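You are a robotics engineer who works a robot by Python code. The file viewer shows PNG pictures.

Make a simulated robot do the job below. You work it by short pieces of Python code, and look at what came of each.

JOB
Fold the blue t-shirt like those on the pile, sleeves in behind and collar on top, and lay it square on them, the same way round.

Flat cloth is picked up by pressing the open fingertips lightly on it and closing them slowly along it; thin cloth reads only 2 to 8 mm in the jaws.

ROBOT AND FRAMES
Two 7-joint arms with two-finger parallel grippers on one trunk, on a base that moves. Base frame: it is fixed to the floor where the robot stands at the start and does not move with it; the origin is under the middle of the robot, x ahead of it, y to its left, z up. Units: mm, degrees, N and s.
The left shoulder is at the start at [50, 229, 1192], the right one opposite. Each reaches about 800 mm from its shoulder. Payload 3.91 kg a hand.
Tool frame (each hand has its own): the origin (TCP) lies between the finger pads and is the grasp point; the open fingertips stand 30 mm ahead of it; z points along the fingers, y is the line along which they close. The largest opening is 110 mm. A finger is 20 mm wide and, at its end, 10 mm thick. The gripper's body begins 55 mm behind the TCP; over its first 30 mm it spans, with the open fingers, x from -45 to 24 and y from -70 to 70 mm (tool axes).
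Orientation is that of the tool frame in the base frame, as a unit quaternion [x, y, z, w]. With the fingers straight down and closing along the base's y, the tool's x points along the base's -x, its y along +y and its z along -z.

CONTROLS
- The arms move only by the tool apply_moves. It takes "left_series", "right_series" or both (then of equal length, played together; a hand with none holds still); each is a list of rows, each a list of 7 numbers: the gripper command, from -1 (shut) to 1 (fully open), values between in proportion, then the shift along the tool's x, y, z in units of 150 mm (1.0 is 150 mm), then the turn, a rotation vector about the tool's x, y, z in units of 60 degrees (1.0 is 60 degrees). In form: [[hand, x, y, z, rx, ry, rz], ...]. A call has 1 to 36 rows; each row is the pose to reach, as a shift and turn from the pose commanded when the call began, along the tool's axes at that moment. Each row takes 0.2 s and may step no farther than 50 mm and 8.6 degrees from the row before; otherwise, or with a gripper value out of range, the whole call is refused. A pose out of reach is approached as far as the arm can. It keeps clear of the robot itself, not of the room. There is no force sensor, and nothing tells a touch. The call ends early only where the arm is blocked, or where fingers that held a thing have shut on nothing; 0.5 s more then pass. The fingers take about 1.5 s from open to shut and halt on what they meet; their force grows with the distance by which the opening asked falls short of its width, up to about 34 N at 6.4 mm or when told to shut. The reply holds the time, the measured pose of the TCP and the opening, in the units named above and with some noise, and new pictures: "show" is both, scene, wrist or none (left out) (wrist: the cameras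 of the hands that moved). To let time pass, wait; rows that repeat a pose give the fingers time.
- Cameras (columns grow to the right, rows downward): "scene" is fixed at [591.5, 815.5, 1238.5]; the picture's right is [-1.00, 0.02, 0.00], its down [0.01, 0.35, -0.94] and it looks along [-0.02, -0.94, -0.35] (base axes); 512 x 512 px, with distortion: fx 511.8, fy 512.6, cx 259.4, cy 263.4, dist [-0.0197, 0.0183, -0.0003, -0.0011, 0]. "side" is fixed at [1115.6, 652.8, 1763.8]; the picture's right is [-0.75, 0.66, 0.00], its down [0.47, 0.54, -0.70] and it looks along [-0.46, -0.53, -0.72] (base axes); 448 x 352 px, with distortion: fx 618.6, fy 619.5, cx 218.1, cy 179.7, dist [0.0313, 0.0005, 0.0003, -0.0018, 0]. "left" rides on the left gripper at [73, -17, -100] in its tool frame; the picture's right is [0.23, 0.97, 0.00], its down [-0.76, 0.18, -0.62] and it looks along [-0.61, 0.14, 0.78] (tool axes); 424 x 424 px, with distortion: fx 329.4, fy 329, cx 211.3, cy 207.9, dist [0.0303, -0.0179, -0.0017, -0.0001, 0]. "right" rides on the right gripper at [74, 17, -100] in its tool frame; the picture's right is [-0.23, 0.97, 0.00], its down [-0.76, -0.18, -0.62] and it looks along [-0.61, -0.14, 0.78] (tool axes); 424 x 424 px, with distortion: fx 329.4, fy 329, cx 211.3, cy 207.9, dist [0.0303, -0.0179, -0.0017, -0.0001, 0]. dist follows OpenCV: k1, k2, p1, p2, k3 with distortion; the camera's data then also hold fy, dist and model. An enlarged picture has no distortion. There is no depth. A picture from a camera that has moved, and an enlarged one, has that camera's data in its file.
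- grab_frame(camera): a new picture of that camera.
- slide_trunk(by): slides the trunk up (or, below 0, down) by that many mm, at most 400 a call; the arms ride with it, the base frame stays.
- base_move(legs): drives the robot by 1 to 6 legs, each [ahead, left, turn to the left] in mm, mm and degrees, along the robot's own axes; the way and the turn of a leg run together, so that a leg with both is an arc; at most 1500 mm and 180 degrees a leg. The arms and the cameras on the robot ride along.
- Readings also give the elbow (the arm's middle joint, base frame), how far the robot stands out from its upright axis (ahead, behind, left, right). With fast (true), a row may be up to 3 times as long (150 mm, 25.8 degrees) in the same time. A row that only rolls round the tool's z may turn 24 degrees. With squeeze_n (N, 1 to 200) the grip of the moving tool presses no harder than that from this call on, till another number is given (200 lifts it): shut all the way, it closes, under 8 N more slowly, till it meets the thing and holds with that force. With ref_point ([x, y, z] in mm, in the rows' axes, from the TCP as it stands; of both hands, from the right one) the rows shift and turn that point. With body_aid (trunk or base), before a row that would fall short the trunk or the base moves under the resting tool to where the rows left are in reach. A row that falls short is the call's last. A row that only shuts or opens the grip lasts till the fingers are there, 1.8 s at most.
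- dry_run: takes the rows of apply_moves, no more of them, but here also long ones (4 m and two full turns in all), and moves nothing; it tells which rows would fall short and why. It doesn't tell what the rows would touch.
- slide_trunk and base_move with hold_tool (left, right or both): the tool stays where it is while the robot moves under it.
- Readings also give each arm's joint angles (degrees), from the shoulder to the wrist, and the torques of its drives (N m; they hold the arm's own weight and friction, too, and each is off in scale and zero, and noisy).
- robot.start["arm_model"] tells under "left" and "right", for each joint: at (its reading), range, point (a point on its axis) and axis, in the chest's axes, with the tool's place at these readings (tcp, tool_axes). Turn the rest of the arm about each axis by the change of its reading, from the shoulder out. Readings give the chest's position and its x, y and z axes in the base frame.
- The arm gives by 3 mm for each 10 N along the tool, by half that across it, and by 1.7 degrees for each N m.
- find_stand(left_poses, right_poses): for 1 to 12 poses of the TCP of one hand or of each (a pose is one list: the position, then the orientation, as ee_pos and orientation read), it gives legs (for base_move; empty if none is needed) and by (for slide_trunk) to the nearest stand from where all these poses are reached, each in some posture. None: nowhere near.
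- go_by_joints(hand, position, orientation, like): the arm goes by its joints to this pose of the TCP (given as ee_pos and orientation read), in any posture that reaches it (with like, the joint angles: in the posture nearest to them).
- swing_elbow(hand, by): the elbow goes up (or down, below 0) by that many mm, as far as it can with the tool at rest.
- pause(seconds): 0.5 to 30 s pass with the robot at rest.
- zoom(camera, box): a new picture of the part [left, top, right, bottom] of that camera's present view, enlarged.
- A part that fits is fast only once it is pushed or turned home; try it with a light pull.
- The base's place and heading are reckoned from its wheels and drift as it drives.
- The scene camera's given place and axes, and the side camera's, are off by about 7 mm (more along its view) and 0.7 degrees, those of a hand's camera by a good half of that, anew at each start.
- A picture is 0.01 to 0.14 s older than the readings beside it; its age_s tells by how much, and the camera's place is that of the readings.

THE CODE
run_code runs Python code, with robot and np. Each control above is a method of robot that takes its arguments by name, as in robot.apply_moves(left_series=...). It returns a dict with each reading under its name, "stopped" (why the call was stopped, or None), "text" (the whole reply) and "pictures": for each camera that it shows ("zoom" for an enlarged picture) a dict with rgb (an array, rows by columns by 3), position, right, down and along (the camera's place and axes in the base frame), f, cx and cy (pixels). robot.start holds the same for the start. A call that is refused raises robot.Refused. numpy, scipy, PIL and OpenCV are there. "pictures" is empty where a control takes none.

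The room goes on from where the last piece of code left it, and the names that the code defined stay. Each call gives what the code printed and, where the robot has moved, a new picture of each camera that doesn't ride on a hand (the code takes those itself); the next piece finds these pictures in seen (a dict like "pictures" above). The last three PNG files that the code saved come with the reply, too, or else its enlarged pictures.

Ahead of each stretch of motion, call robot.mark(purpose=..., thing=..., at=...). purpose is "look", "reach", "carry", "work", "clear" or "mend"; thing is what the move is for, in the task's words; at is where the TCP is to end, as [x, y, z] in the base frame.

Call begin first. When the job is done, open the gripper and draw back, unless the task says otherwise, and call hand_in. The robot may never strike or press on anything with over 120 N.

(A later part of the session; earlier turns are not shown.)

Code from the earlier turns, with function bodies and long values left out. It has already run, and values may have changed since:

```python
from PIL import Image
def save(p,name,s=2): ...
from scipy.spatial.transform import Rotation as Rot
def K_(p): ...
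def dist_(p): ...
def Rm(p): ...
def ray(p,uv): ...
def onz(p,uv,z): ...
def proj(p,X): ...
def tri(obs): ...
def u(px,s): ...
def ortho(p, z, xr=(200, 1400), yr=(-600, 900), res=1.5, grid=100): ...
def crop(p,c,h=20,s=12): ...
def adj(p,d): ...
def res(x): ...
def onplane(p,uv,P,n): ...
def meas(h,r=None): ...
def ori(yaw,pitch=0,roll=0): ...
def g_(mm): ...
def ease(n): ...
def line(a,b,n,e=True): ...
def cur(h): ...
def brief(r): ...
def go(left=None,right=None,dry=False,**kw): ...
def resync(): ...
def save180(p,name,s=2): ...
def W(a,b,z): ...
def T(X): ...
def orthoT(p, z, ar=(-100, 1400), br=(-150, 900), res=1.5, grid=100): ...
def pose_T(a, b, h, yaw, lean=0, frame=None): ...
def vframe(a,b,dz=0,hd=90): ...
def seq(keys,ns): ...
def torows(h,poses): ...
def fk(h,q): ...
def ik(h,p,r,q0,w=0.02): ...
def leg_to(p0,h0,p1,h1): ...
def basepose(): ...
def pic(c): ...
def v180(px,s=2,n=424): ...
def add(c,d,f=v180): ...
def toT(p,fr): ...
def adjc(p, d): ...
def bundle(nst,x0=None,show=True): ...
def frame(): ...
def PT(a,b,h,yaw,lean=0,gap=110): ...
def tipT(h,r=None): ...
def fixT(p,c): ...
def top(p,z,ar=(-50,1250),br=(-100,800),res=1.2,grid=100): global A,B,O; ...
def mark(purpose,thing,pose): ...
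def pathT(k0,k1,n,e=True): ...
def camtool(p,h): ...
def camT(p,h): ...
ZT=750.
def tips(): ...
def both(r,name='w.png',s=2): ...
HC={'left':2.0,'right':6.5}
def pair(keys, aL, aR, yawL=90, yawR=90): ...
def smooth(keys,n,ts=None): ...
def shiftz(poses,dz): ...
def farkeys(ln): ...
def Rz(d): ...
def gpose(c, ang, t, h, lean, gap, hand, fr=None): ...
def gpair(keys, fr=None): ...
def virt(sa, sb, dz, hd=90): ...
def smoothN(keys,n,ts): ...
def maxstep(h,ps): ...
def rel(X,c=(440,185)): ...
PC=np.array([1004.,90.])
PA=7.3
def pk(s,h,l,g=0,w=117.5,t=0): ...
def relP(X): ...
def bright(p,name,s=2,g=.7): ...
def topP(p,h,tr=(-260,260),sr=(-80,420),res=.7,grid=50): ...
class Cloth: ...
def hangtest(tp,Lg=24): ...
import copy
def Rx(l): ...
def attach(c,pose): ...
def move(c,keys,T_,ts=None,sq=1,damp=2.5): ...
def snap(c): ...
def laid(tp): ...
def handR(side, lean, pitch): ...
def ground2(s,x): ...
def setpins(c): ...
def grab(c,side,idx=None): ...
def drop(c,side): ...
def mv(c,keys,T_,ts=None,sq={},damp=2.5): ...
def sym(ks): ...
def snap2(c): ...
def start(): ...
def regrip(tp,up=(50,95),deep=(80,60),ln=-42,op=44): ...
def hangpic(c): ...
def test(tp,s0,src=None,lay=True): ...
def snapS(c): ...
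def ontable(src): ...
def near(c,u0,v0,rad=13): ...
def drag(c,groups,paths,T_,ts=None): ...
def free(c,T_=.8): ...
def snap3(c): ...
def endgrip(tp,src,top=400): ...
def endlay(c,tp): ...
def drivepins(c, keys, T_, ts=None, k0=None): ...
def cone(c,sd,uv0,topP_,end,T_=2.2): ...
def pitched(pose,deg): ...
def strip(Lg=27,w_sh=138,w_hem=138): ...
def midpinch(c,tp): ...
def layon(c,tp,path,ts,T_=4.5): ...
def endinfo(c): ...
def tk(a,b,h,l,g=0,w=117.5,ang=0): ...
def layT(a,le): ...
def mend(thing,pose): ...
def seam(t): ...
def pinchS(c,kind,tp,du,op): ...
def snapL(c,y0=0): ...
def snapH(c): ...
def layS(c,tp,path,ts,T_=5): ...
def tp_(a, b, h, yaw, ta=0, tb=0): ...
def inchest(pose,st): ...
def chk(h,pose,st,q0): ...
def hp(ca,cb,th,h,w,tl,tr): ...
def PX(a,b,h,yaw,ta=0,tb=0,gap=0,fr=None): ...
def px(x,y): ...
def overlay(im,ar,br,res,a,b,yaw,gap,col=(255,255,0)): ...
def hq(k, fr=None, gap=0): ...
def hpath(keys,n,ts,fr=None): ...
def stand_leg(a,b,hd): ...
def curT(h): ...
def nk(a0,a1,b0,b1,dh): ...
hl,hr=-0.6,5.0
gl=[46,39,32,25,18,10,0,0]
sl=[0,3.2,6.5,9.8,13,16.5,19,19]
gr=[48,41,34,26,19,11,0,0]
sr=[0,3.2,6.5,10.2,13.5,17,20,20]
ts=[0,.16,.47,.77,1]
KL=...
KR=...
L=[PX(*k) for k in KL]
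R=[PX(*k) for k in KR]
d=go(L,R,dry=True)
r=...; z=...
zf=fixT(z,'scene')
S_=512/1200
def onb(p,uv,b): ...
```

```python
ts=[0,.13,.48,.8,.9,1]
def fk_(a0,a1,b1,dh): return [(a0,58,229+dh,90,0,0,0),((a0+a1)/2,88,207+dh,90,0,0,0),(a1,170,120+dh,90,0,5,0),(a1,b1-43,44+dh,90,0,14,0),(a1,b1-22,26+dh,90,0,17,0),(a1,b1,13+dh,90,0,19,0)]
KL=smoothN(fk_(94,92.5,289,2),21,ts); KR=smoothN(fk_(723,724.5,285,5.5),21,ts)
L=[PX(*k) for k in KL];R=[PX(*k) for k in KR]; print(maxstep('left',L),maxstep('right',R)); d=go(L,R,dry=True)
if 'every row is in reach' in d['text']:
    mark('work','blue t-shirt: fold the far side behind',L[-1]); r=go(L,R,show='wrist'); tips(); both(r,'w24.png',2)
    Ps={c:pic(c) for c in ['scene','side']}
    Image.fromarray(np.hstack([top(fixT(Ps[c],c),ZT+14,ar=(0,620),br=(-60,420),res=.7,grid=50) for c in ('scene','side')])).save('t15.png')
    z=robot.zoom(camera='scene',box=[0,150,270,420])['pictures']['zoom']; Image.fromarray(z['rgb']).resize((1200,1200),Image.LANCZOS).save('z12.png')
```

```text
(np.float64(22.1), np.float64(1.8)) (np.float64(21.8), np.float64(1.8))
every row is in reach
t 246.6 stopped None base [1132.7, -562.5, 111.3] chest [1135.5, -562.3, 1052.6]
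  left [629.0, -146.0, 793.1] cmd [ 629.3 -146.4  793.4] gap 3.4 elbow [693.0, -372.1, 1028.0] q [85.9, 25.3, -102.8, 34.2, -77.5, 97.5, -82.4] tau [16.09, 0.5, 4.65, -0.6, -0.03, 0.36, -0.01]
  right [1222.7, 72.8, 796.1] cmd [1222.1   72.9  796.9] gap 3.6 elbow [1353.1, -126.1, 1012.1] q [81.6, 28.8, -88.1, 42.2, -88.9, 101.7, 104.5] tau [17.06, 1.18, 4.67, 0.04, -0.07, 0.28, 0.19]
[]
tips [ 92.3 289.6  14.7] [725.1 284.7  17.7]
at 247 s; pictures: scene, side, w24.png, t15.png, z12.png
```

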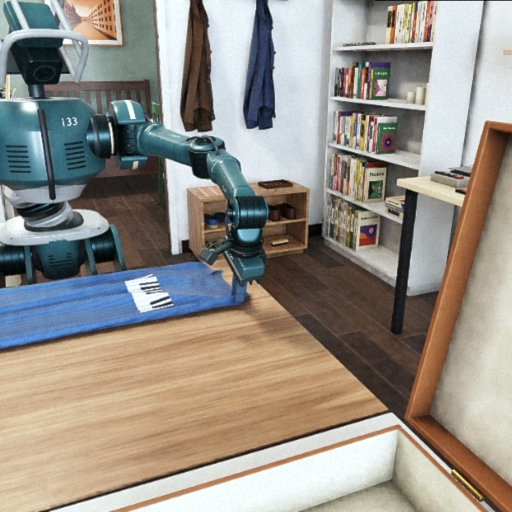

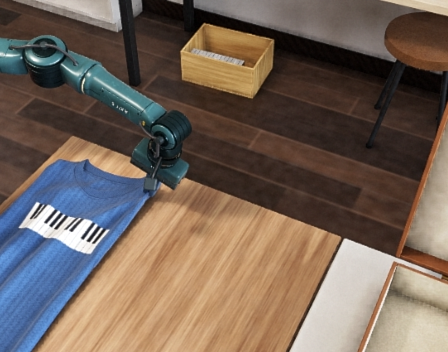

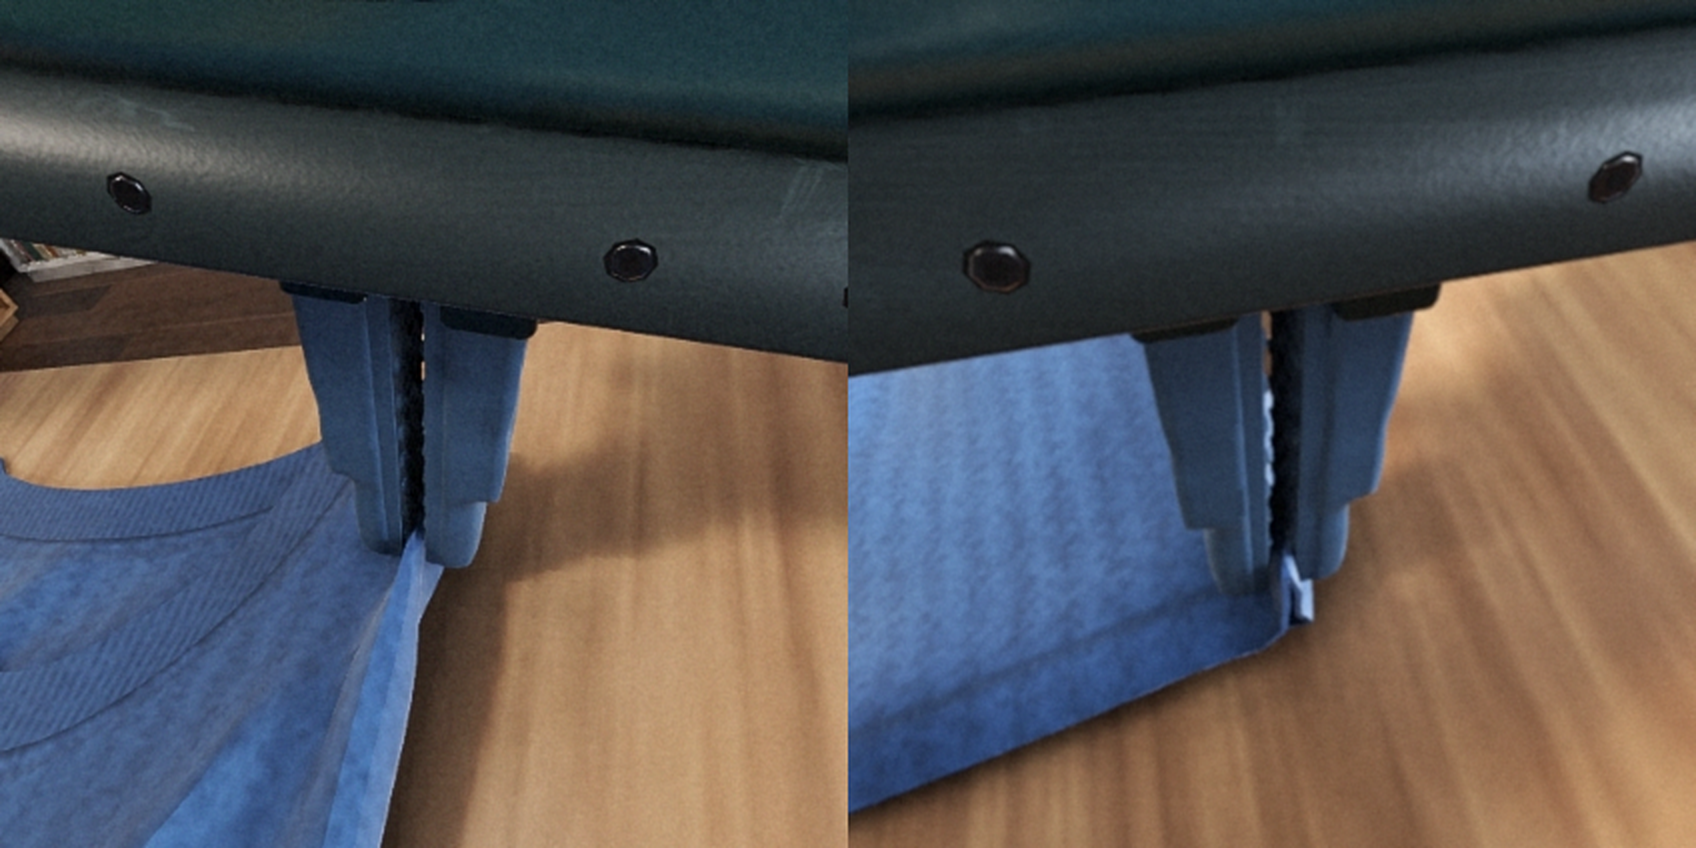

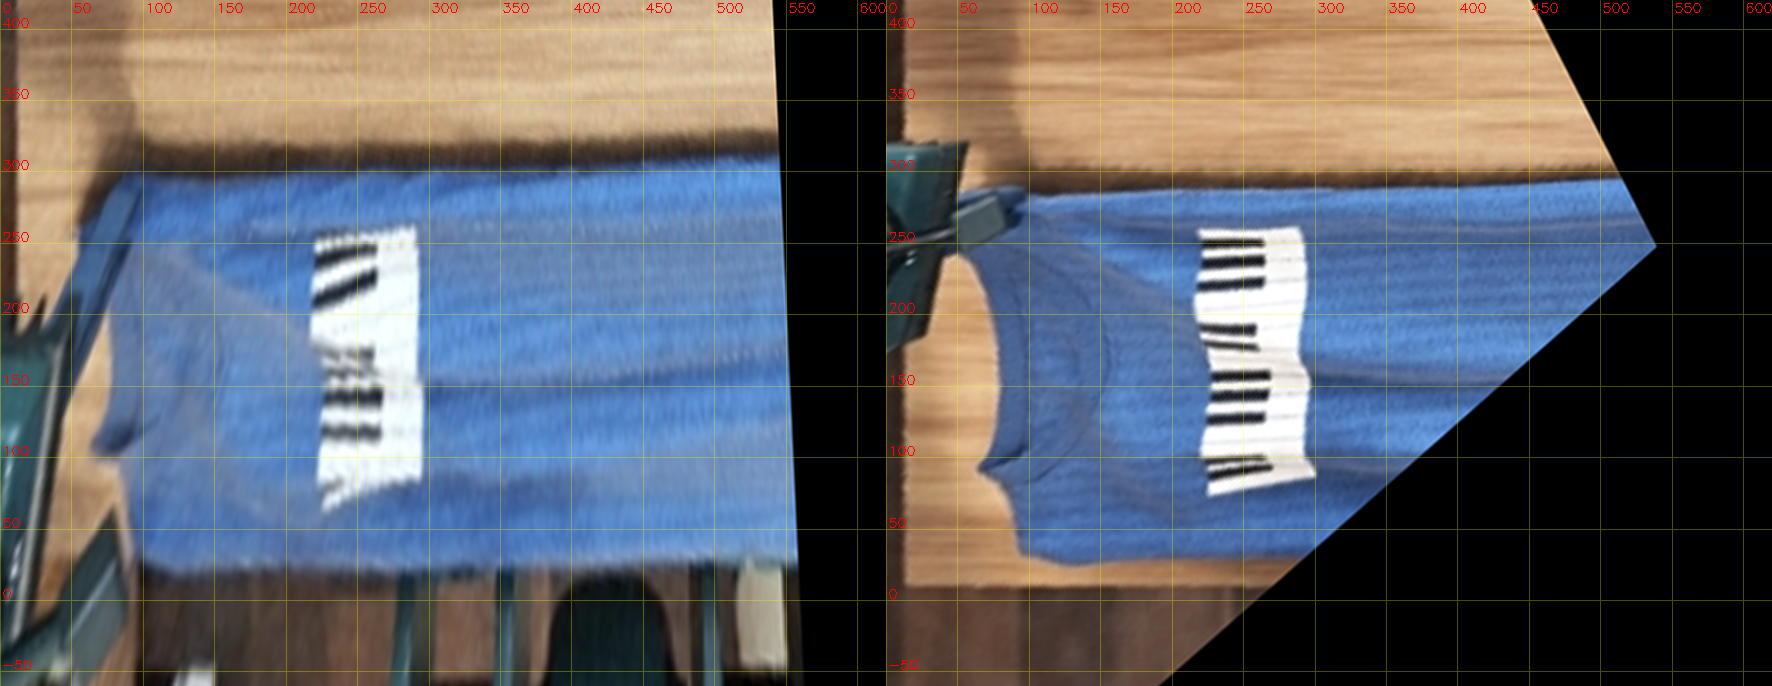

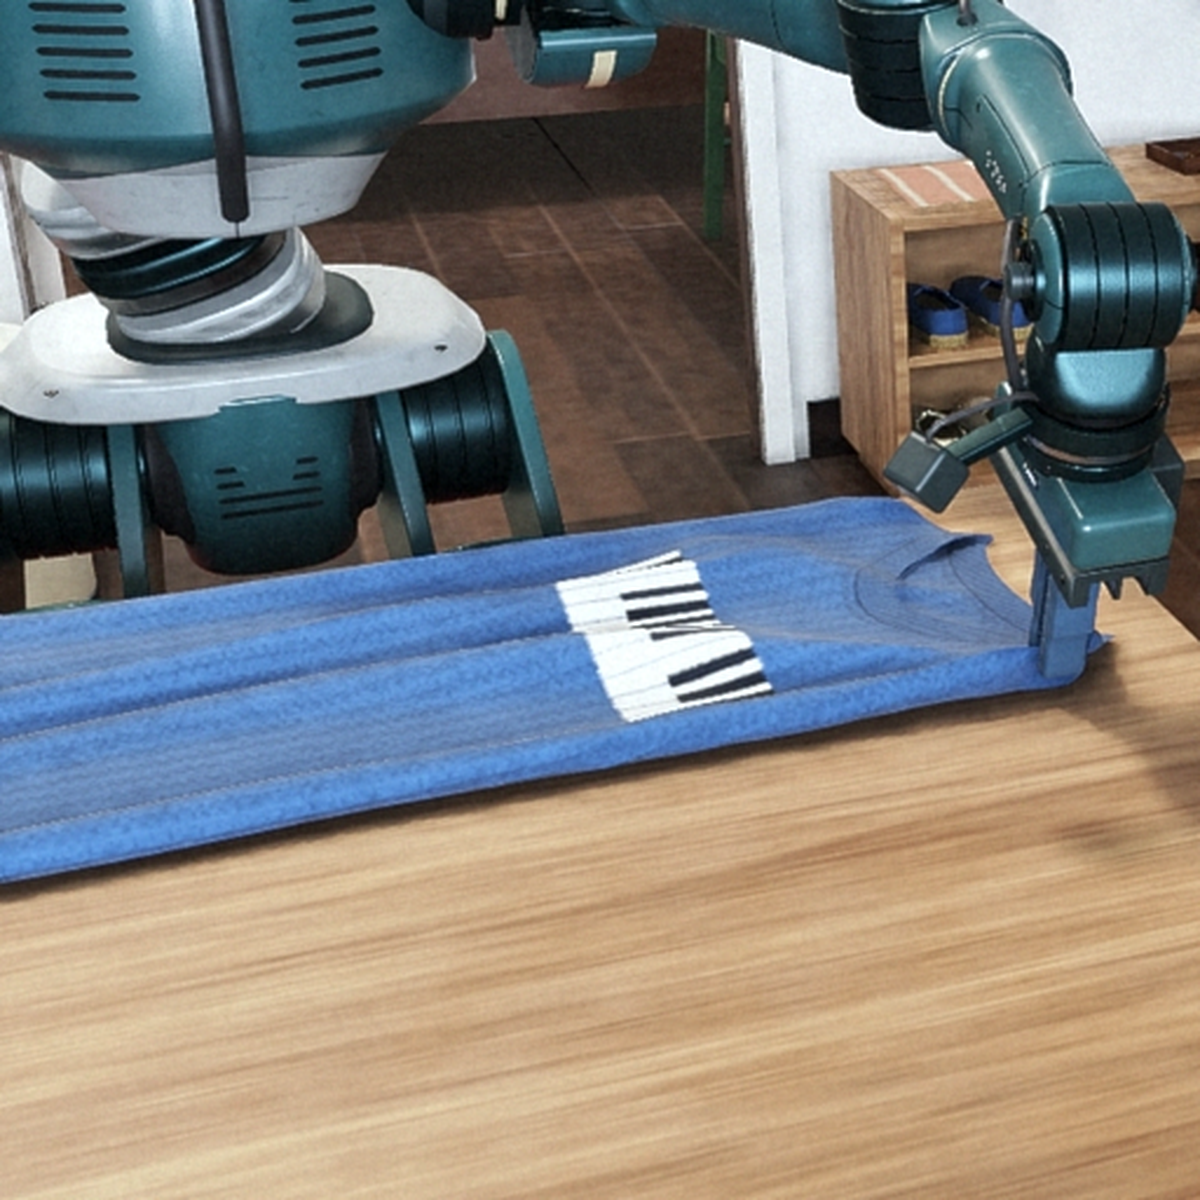

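```python
def strip2(Lg=27):
    c=Cloth(Lg); u_,v_=c.uv.T; av=abs(v_)
    wn=np.interp(u_,[-330,0,335],[136,166,172]); wf=np.interp(u_,[-330,0,335],[130,122,116]); w=np.where(v_<0,wn,wf); fl=av>w+1
    t=np.where(fl,np.sign(v_)*(2*w-av),v_); z=np.where(fl,np.where(v_>0,8.,3),15); z=np.where(fl&(av<w+16),9,z)
    th=np.arctan2(25,665); t=t+16-th*(-u_)*1.0
    c.x=np.c_[t,-u_,z].astype(float); c.fl=fl; c.run(.8,None,damp=8); return c
def midpinch2(c,tl,tr,op=64,u0=-8):
    c=copy.deepcopy(c); G=[np.where((abs(c.x[:,0]-t_)<11.5)&(abs(c.uv[:,0]-u0)<op/2+2))[0] for t_ in(tl,tr)]; c.pin=np.concatenate(G)
    P0=c.x[c.pin].copy(); u_=c.uv[c.pin,0]-u0; lay=np.where(c.fl[c.pin],0,1.)
    P1=np.c_[P0[:,0],-u0-np.sign(u_)*(2.2+4.2*lay),np.clip(op/2-abs(u_),2,None)-(1-lay)*4+3*lay*(abs(u_)>25)]
    print([int(c.fl[g].sum()) for g in G],end=' ')
    c.run(.8,lambda t:P0+(P1-P0)*[t,t,np.sqrt(t)],damp=5)
    c.H={sd:dict(side=sd,k=np.array([t_,-u0,3,0,0,8.]),idx=None) for sd,t_ in((-1,tl),(1,tr))}
    for sd,g in zip((-1,1),G): grab(c,sd,g)
    mv(c,{-1:[(tl,0,200,0,0,8),(tl,0,400,0,0,8)],1:[(tr,0,200,0,0,8),(tr,0,400,0,0,8)]},3); mv(c,{},.8); return c
PATH=[(390,400,-40),(365,345,-35),(200,190,-32),(60,76,-30),(16,54,-30)]; PTS=[0,.14,.55,.88,1]
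def layon2(c,path=PATH,ts=PTS,T_=4.5):
    c=copy.deepcopy(c); c.box=True; dy=path[0][0]; c.x[:,1]+=dy
    for hd in c.H.values(): hd['k'][1]+=dy
    mv(c,{sd:[(c.H[sd]['k'][0],s_,h,l,0,8) for s_,h,l in path[1:]] for sd in(-1,1)},T_,ts); c.H={}; free(c,.6); return c
ST2=strip2(24); print(ST2.widths())
RES={}
for tl,tr in[(-74,46),(-60,60)]:
    hg=midpinch2(ST2,tl,tr); RES[tl,tr]=(hg,layon2(hg)); print((tl,tr),RES[tl,tr][1].widths())
Image.fromarray(np.hstack([snap(v[1]) for v in RES.values()])).save('m3.png')
```

```text
[(-134, 138), (-137, 137), (-140, 138), (-148, 140), (-148, 140)]
[6, 4] (-74, 46) [(-171, 145), (-160, 141), (-150, 137), (-136, 124), (-136, 121)]
[4, 4] (-60, 60) [(-136, 167), (-142, 162), (-147, 140), (-136, 138), (-133, 140)]
at 247 s; pictures: m3.png
```

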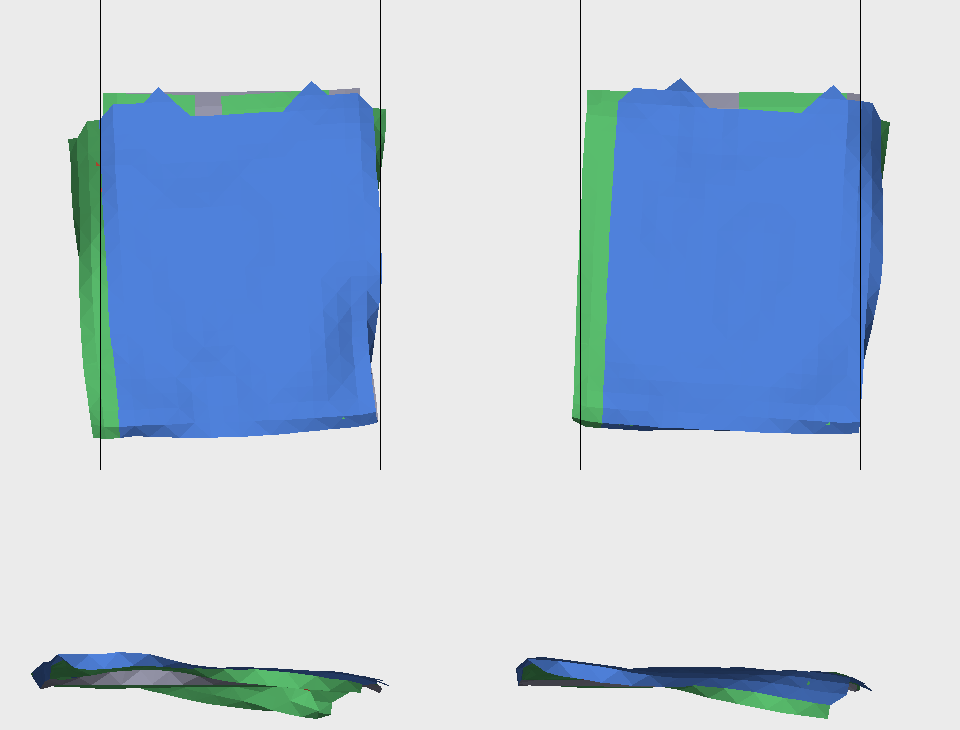

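```python
o=[]
for tl,tr in[(-66,50),(-42,46)]:
    hg=midpinch2(ST2,tl,tr,u0=-3); RES[tl,tr]=(hg,layon2(hg)); print((tl,tr),RES[tl,tr][1].widths()); o.append(snap(RES[tl,tr][1]))
Image.fromarray(np.hstack(o)).save('m4.png')
k=abs(ST2.uv[:,0])<8; print(np.c_[ST2.uv[k,1],ST2.x[k,0]].round().astype(int).T)
```

```text
[6, 5] (-66, 50) [(-171, 141), (-158, 138), (-150, 138), (-153, 134), (-155, 130)]
[0, 5] (-42, 46) [(-158, 160), (-114, 151), (-52, 139), (-136, 127), (-201, 119)]
[[-245 -230 -215 -199 -184 -169 -153 -138 -123 -107  -92  -77  -61  -46
   -31  -15    0   15   31   46   61   77   92  107  123  138  153  169
   184  199  215  230  245]
 [ -64  -80  -95 -110 -125 -140 -133 -118 -104  -89  -73  -58  -43  -28
   -13    2   17   33   48   63   79   94  109  125  139  124  109   93
    78   63   47   32   17]]
at 247 s; pictures: m4.png
```

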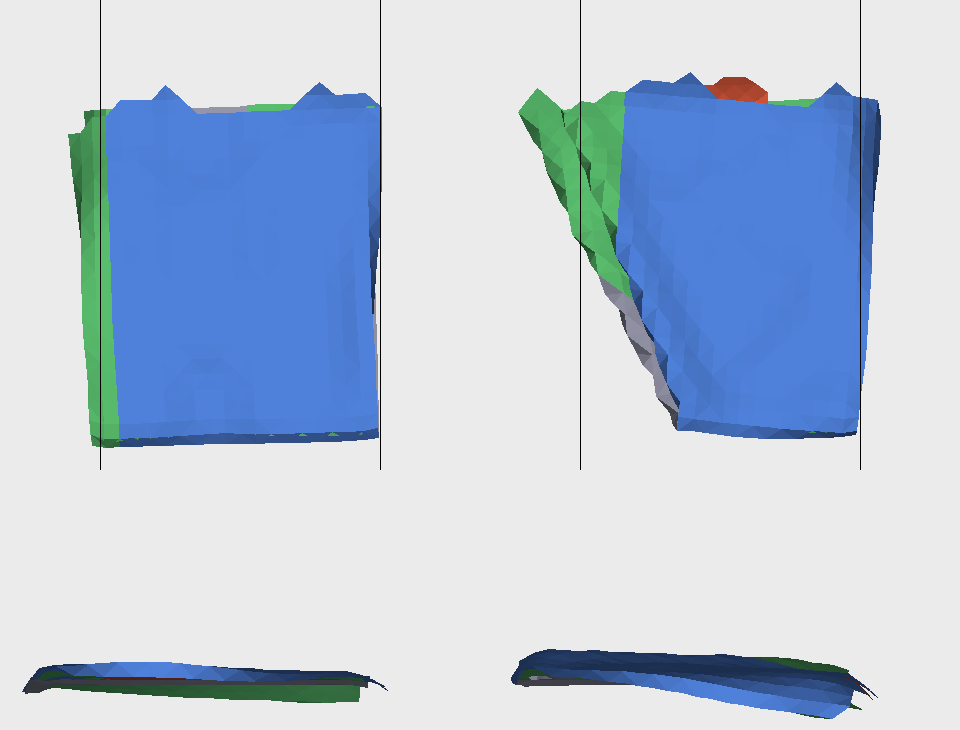

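```python
def pitchhang(hg,pl,pr,dw=0):
    c=copy.deepcopy(hg); tl,tr=c.H[-1]['k'][0],c.H[1]['k'][0]
    mv(c,{-1:[(tl+dw/2,0,400,0,pl,8)],1:[(tr-dw/2,0,400,0,pr,8)]},.8); mv(c,{},.8); return c
def layon2(c,path=PATH,ts=PTS,T_=4.5):
    c=copy.deepcopy(c); c.box=True; dy=path[0][0]; c.x[:,1]+=dy
    for hd in c.H.values(): hd['k'][1]+=dy
    mv(c,{sd:[(c.H[sd]['k'][0],s_,h,l,c.H[sd]['k'][4],8) for s_,h,l in path[1:]] for sd in(-1,1)},T_,ts); c.H={}; free(c,.6); return c
hg=RES[-74,46][0]; print('hang',hg.widths()); print((handR(-1,0,15)@[0,0,-1]).round(2))
o=[]
for pl,pr,dw in[(15,8,0),(28,8,0)]:
    h2=pitchhang(hg,pl,pr,dw); c2=layon2(h2); print((pl,pr,dw),'hang',h2.widths(),'laid',c2.widths()); o.append(snap(c2))
Image.fromarray(np.hstack(o)).save('m5.png')
```

```text
hang [(-152, 128), (-142, 126), (-138, 135), (-126, 116), (-117, 101)]
[-0.26  0.    0.97]
(15, 8, 0) hang [(-148, 128), (-140, 125), (-140, 136), (-124, 115), (-112, 98)] laid [(-169, 143), (-160, 141), (-150, 136), (-137, 123), (-139, 118)]
(28, 8, 0) hang [(-149, 129), (-140, 126), (-143, 136), (-120, 114), (-106, 96)] laid [(-169, 138), (-158, 135), (-150, 135), (-137, 123), (-139, 118)]
at 247 s; pictures: m5.png
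```

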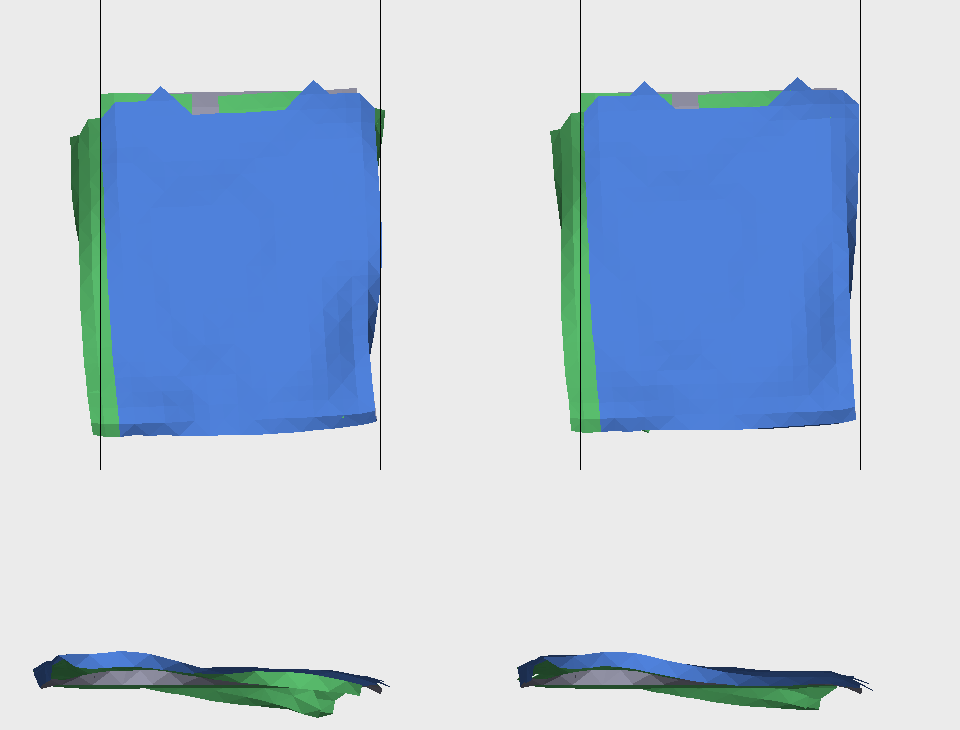

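```python
L=[PX(92.5,289.5,15,90,0,19,15),PX(92.5,291,16,90,0,19,26),PX(92.5,293,19,90,0,19,28)]
R=[PX(724.5,285.5,18.5,90,0,19,15),PX(724.5,287,19.5,90,0,19,26),PX(724.5,289,22.5,90,0,19,28)]
ts=[0,.17,.6,1]
KL=smoothN([(92.5,293,19,90,0,19,28),(96,296,62,94,0,14,32),(255,190,112,138,0,2,54),(410,89,72,180,0,-7,66)],19,ts)
KR=smoothN([(724.5,289,22.5,90,0,19,28),(721,294,66,94,0,14,32),(570,262,116,138,0,9,54),(410,216,76,180,0,7,66)],19,ts)
L+=[PX(*k) for k in KL];R+=[PX(*k) for k in KR]; print(maxstep('left',L),maxstep('right',R)); d=go(L,R,dry=True)
# the rest, from the virtual stands
def fin(s,h,lean,t0=-4,w=64.5,gap=0,ang=None,c=None,fr=None,pl=7,pr=7):
    ang=PA if ang is None else ang; c=(PC if c is None else np.array(c)); o=[]
    for hand,sd,p in(('left',-1,pl),('right',1,pr)):
        ab=c+Rz(ang).apply([t0+sd*w,s,0])[:2]
        rr=Rz(ang)*Rot.from_euler('x',-lean,degrees=True)*Rot.from_euler('y',sd*p,degrees=True)*ori(180)
        tip=np.array([ab[0],ab[1],ZT+h+HC[hand]]); Of,fa=fr if fr is not None else frame()
        o.append((np.array([Of[0],Of[1],(Of[2]-ZT) if Of[2] else 0])+Rz(fa).apply(tip-30*rr.apply([0,0,1])),Rz(fa)*rr,g_(gap)))
    return o
a_=fin(0,70,0,t0=0,w=63.5,ang=90,c=(410,152.5)); print(a_[0][0],L[-1][0],np.degrees((a_[0][1].inv()*L[-1][1]).magnitude()),np.degrees((a_[1][1].inv()*R[-1][1]).magnitude()))
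SEQ=[fin(0,h_,0,t0=0,ang=90,c=(410,152)) for h_ in(70,0,215)]+[fin(0,215,0,t0=0,ang=an,c=(430,190)) for an in(60,30,7)]
for Ra,Rb,dz in[(945,-276,185)]:
    fr=virt(Ra,Rb,dz); S3=[fin(s,h_,l,fr=fr) for s,h_,l in [(300,400,-20)]+PATH]
    d=go([L[8],L[14]]+[p[0] for p in SEQ+S3],[R[8],R[14]]+[p[1] for p in SEQ+S3],dry=True)
```

```text
(np.float64(40.3), np.float64(8.6)) (np.float64(32.2), np.float64(8.4))
every row is in reach
[1001.67288488 -234.06342165  851.77638455] [1001.67288488 -234.06342165  851.77638455] 1.43539358256585e-15 1.43539358256585e-15
every row is in reach
at 247 s; pictures: scene, side
```

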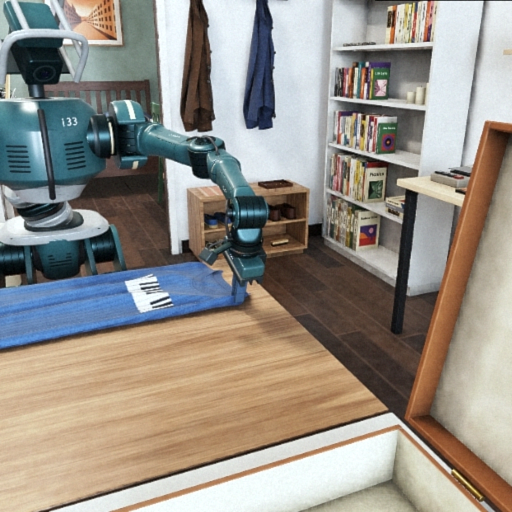

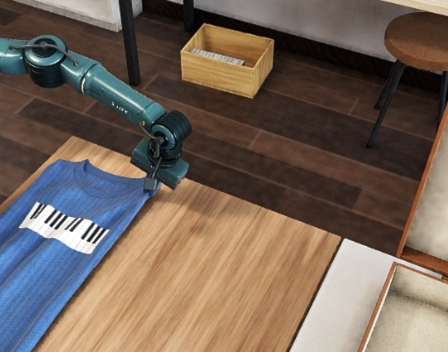

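```python
KL=smoothN([(92.5,293,19,90,0,19,28),(96,296,62,94,0,14,32),(255,190,112,138,0,2,54),(410,87,66,180,0,-7,66)],20,ts)
KR=smoothN([(724.5,289,22.5,90,0,19,28),(721,294,66,94,0,14,32),(570,266,116,138,0,9,54),(410,230,70,180,0,7,66)],20,ts)
L=L[:3]+[PX(*k) for k in KL];R=R[:3]+[PX(*k) for k in KR]; print(maxstep('left',L),maxstep('right',R)); d=go(L,R,dry=True)
if 'every row is in reach' in d['text']:
    mark('reach','blue t-shirt: middle of the strip',L[-1]); r=go(L,R,show='wrist'); tips(); P={c:pic(c) for c in ['left','right','scene','side']}; both(P,'w25.png',2)
    ar,br=(280,560),(-20,340)
    Image.fromarray(np.hstack([top(camT(P['left'],'left'),ZT+12,ar,br,.4,20),top(camT(P['right'],'right'),ZT+12,ar,br,.4,20)])).save('t16.png')
    z=robot.zoom(camera='scene',box=[0,150,270,420])['pictures']['zoom']; z2=robot.zoom(camera='side',box=[0,140,270,352])['pictures']['zoom']
    Image.fromarray(np.hstack([z['rgb'],np.pad(z2['rgb'],((0,160),(0,0),(0,0)))])).resize((1920,1024),Image.LANCZOS).save('z13.png')
```

```text
(np.float64(38.7), np.float64(8.3)) (np.float64(30.7), np.float64(8.1))
every row is in reach
t 256.9 stopped None base [1132.7, -562.5, 111.3] chest [1135.8, -562.3, 1051.8]
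  left [1002.5, -236.0, 843.8] cmd [1002.4 -235.9  845.8] gap 67.0 elbow [734.0, -345.1, 1108.9] q [101.9, 16.0, -104.9, 115.9, -91.8, 75.9, 99.0] tau [11.6, 1.69, 7.08, 0.25, -0.17, 0.03, 0.02]
  right [949.0, -94.4, 848.4] cmd [949.3 -95.3 849.8] gap 65.3 elbow [1232.8, -139.1, 1031.0] q [86.0, 6.5, -86.3, 66.7, -88.9, 95.0, 61.2] tau [16.68, 1.0, 6.32, 1.0, 0.03, -0.07, 0.2]
[]
tips [410.  87.  64.] [410.1 230.9  68.6]
at 257 s; pictures: scene, side, w25.png, t16.png, z13.png
```

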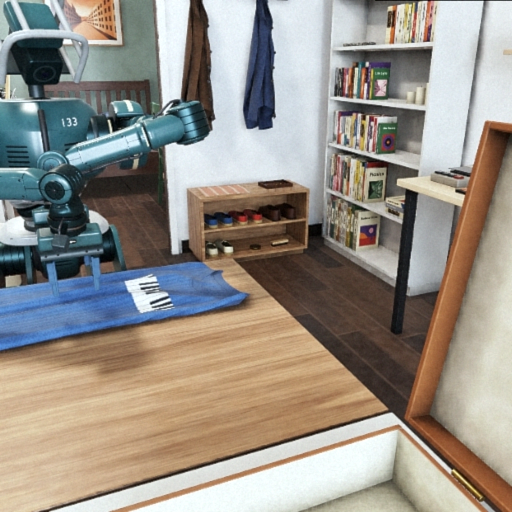

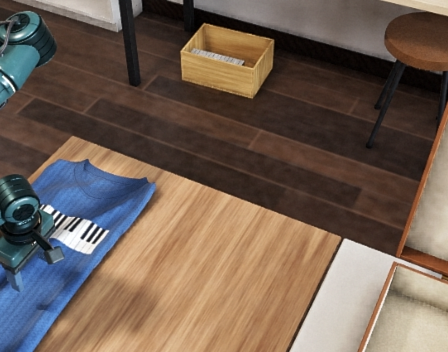

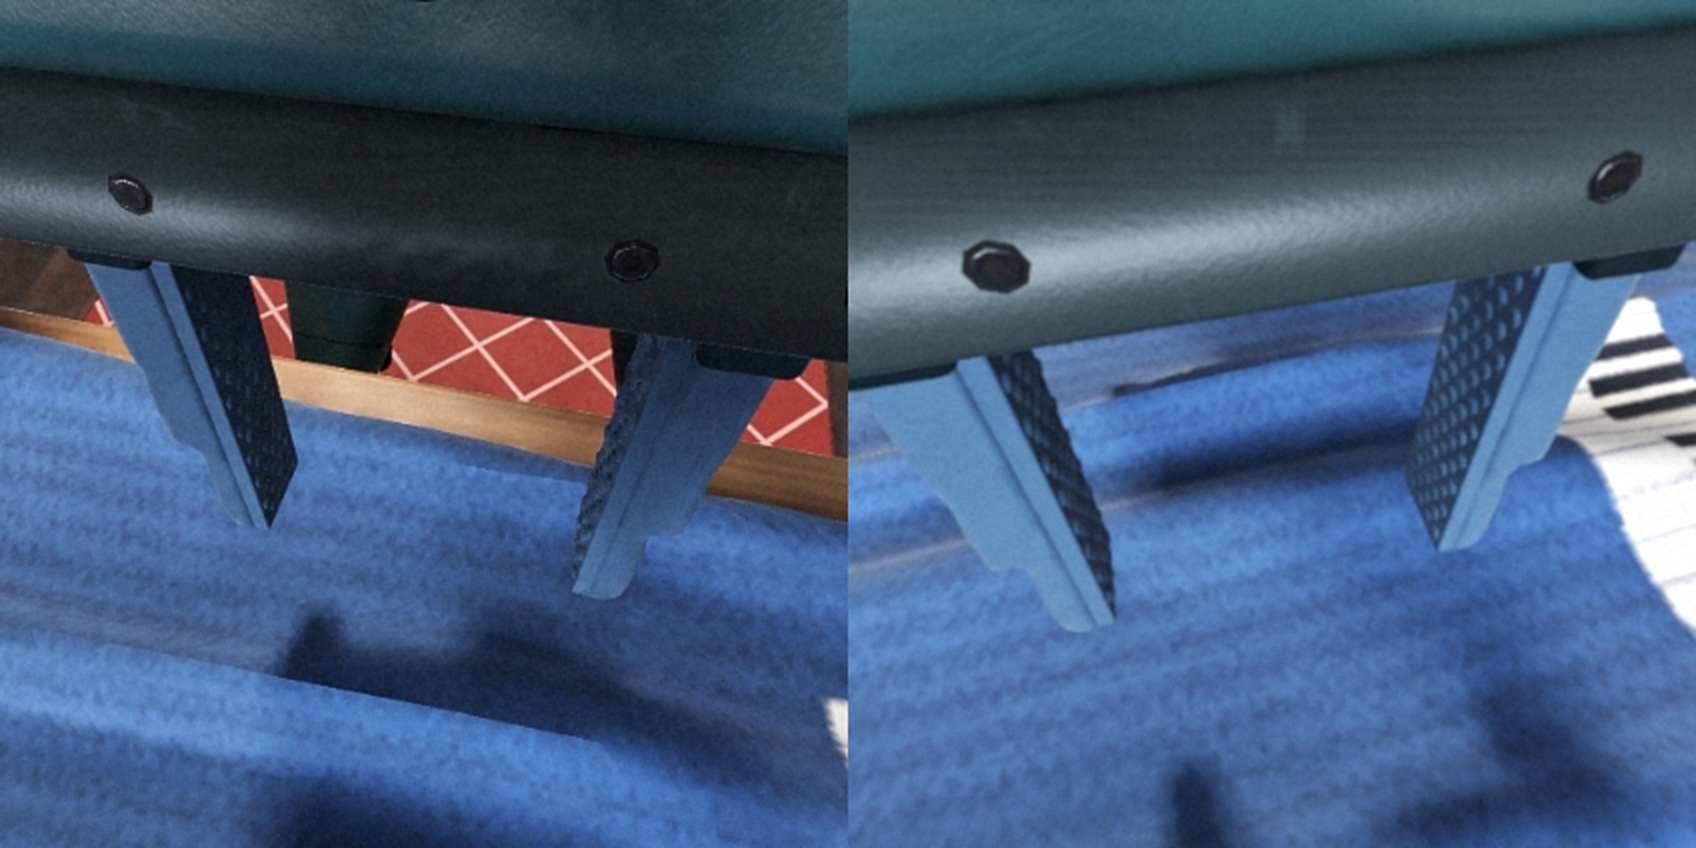

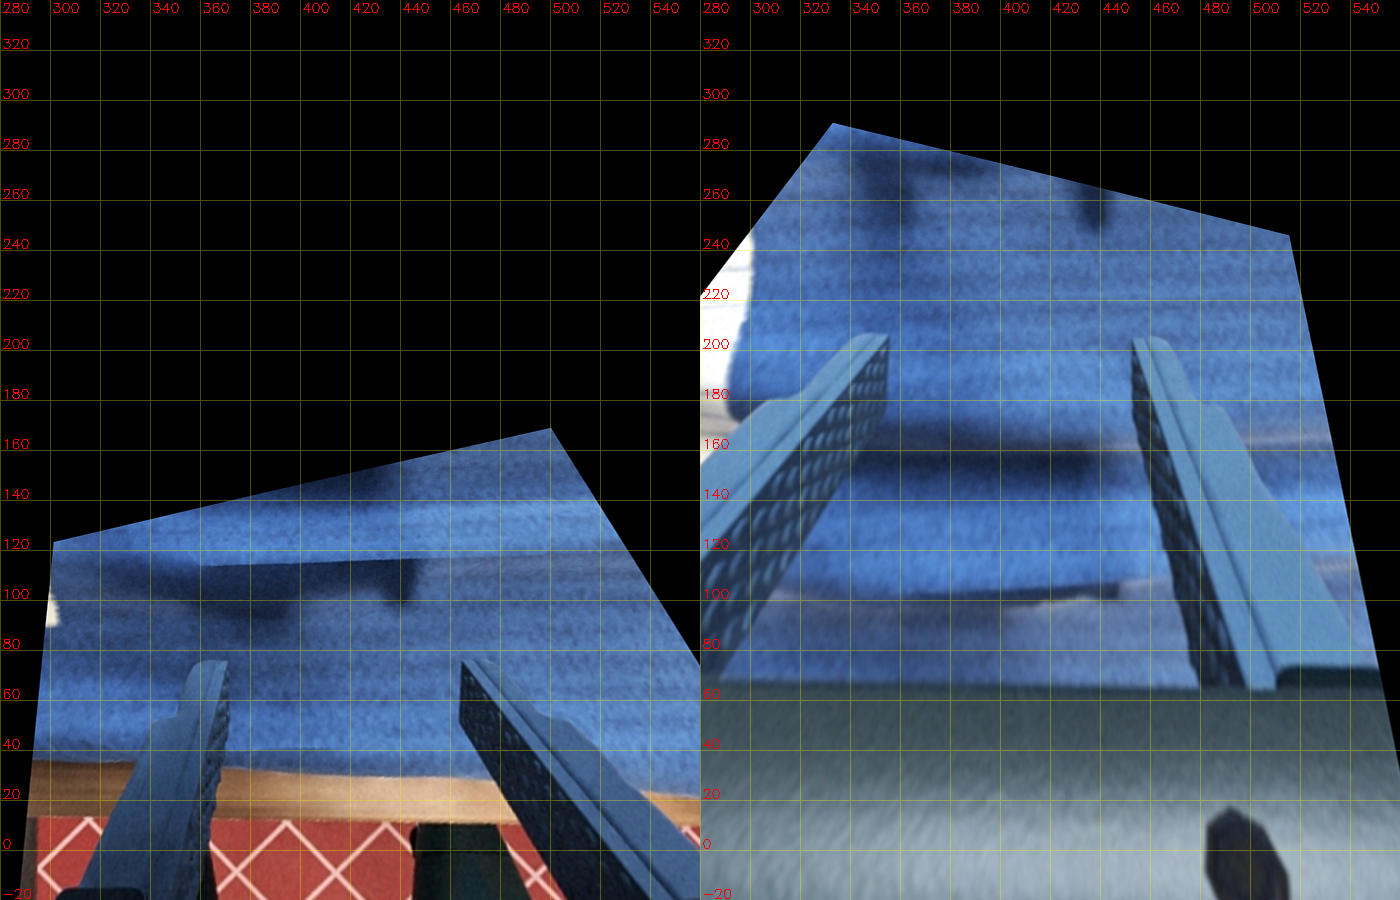

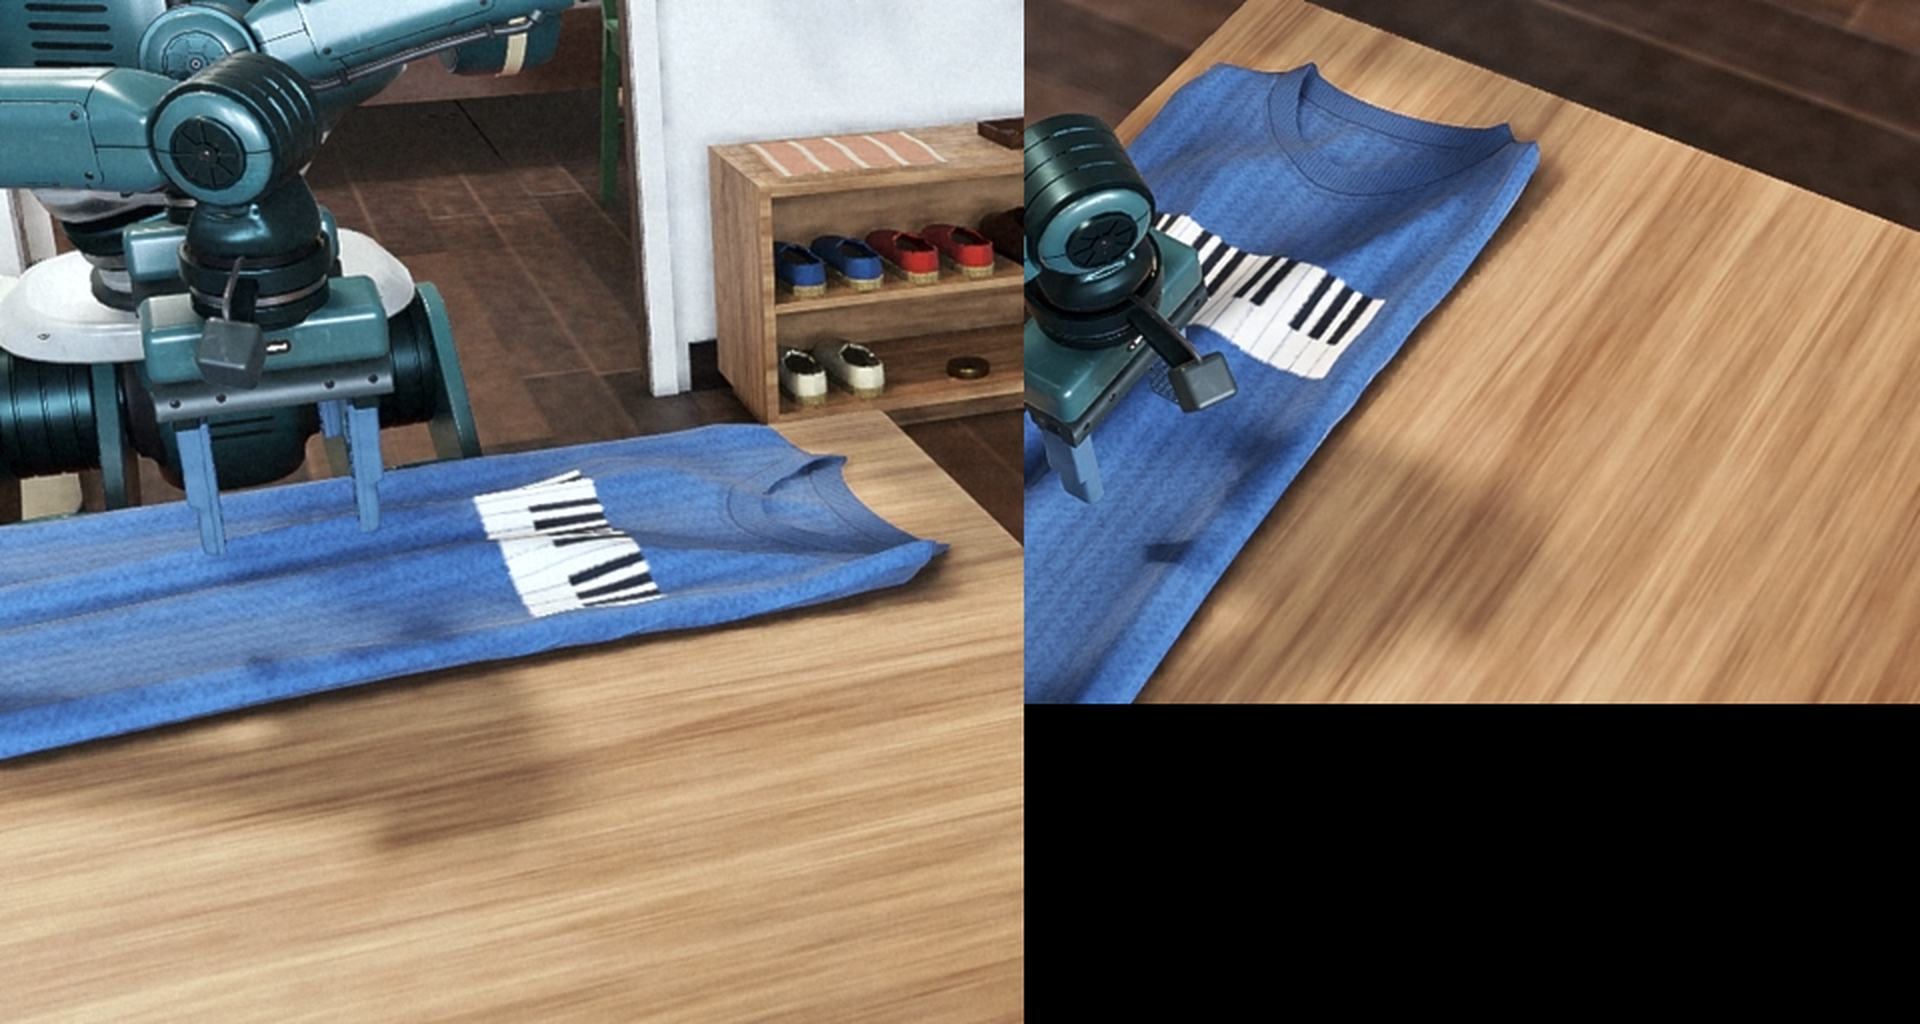

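```python
zs_,zd_=fixT(z,'scene'),fixT(z2,'side')
print('right finger tip',tri([(zs_,(214/2,553/2)),(zd_,(61/2,499/2))]))
print('far collar tip',tri([(zs_,(949/2,546/2)),(zd_,((1507-1024)/2,123/2))]),'near tip',tri([(zs_,(846/2,456/2)),(zd_,((1312-1024)/2,62/2))]))
Image.fromarray(np.hstack([top(zd_,ZT+10,(20,560),(0,340),.6,50),top(zs_,ZT+10,(20,560),(0,340),.6,50)])).save('t17.png')
for sp_,p_ in[(120,7),(110,7),(100,7),(90,7),(110,10)]:
    print(sp_,p_,end=': '); d=go([PX(410,87,20,180,0,-p_,66)],[PX(410,87+sp_,24,180,0,p_,66)],dry=True)
```

```text
right finger tip (array([442.68456845, 221.05668442, 808.54086294]), [0.5, 0.5])
far collar tip (array([ 42.61523638, 239.44163086, 752.96112414]), [0.3, 0.3]) near tip (array([ 53.98903153,  83.63124592, 753.18813256]), [0.9, 0.9])
120 7: every row is in reach
110 7: every row is in reach
100 7: every row is in reach
90 7: every row is in reach
110 10: every row is in reach
at 257 s; pictures: scene, side, t17.png
```

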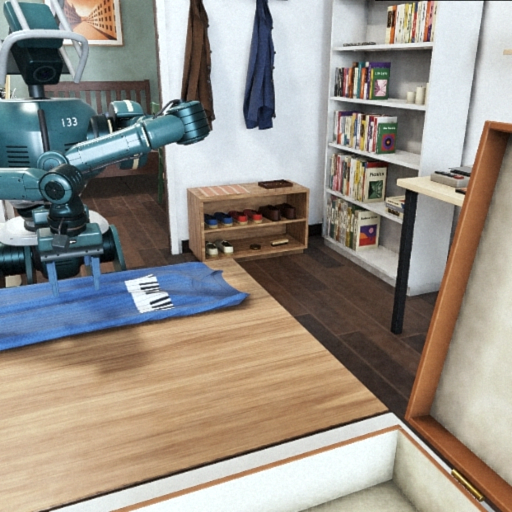

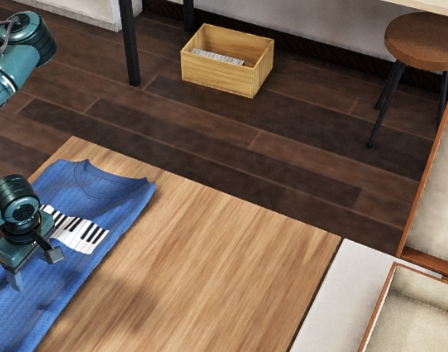

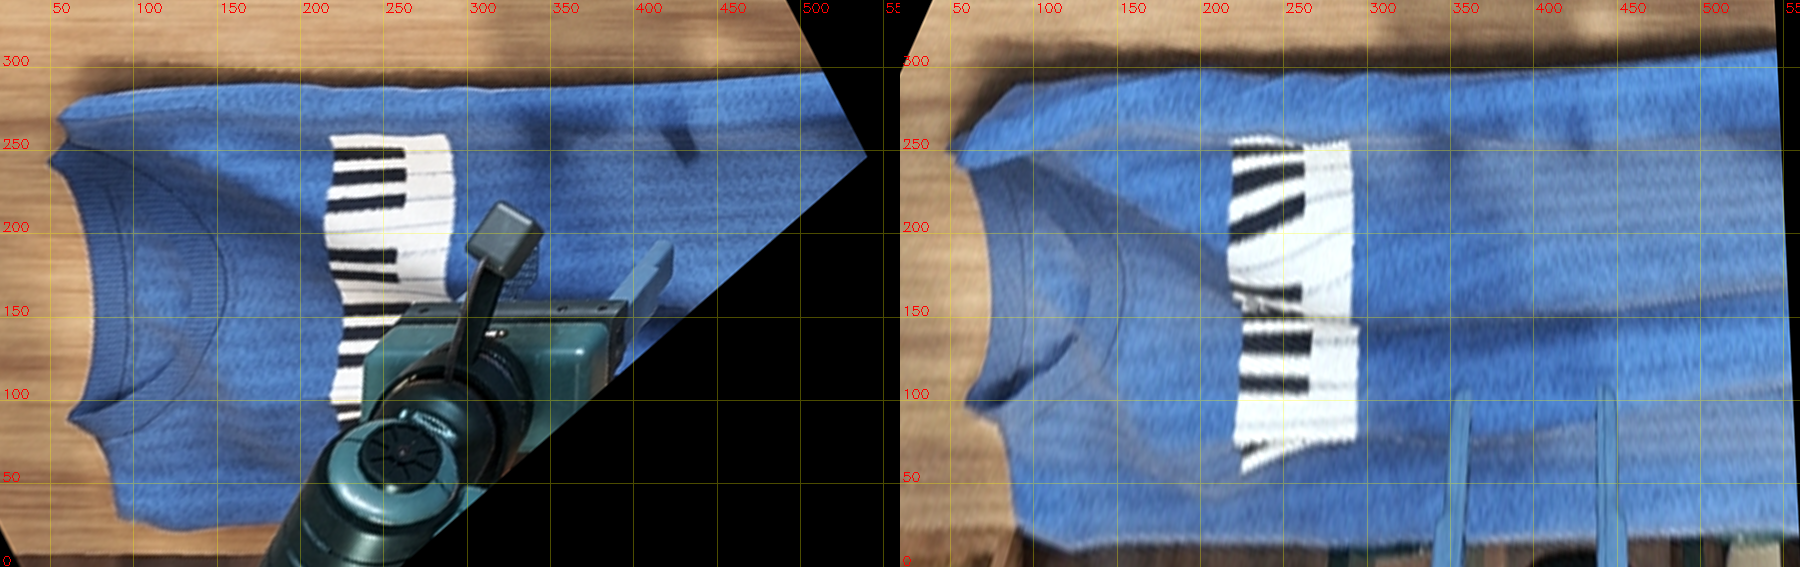

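```python
hl,hr=3.4,7.9
KL=smoothN([curT('left'),(411,88,32,180,0,-9,66),(411,88,hl,180,0,-9,66)],8,[0,.5,1]); KR=smoothN([curT('right'),(413,215,36,180,0,9,66),(413,214,hr,180,0,9,66)],8,[0,.5,1])
L=[PX(*k) for k in KL];R=[PX(*k) for k in KR]; d=go(L,R,dry=True)
if 'every row is in reach' in d['text']:
    mark('reach','blue t-shirt: middle of the strip',L[-1]); r=go(L,R,show='wrist'); tips(); both(r,'w26.png',2)
    z2=robot.zoom(camera='side',box=[0,170,150,288])['pictures']['zoom']; Image.fromarray(z2['rgb']).resize((1120,880),Image.LANCZOS).save('z14.png')
```

```text
every row is in reach
t 259.0 stopped None base [1132.7, -562.5, 111.3] chest [1135.9, -562.9, 1051.7]
  left [1003.8, -235.4, 784.4] cmd [1003.3 -235.6  783. ] gap 64.4 elbow [742.1, -335.1, 1075.9] q [95.8, 13.9, -110.9, 114.9, -102.5, 71.8, 103.1] tau [9.16, 1.16, 4.61, 0.54, -0.04, -0.1, 0.04]
  right [957.3, -107.4, 789.3] cmd [ 957.4 -108.2  787.5] gap 65.3 elbow [1241.0, -139.7, 1000.0] q [80.2, 7.7, -89.0, 68.4, -91.2, 90.3, 61.7] tau [13.73, 0.21, 4.98, 0.69, -0.17, -0.15, 0.14]
[]
tips [411.5  88.1   4.8] [413.2 215.    9.6]
at 260 s; pictures: scene, side, w26.png, z14.png
```

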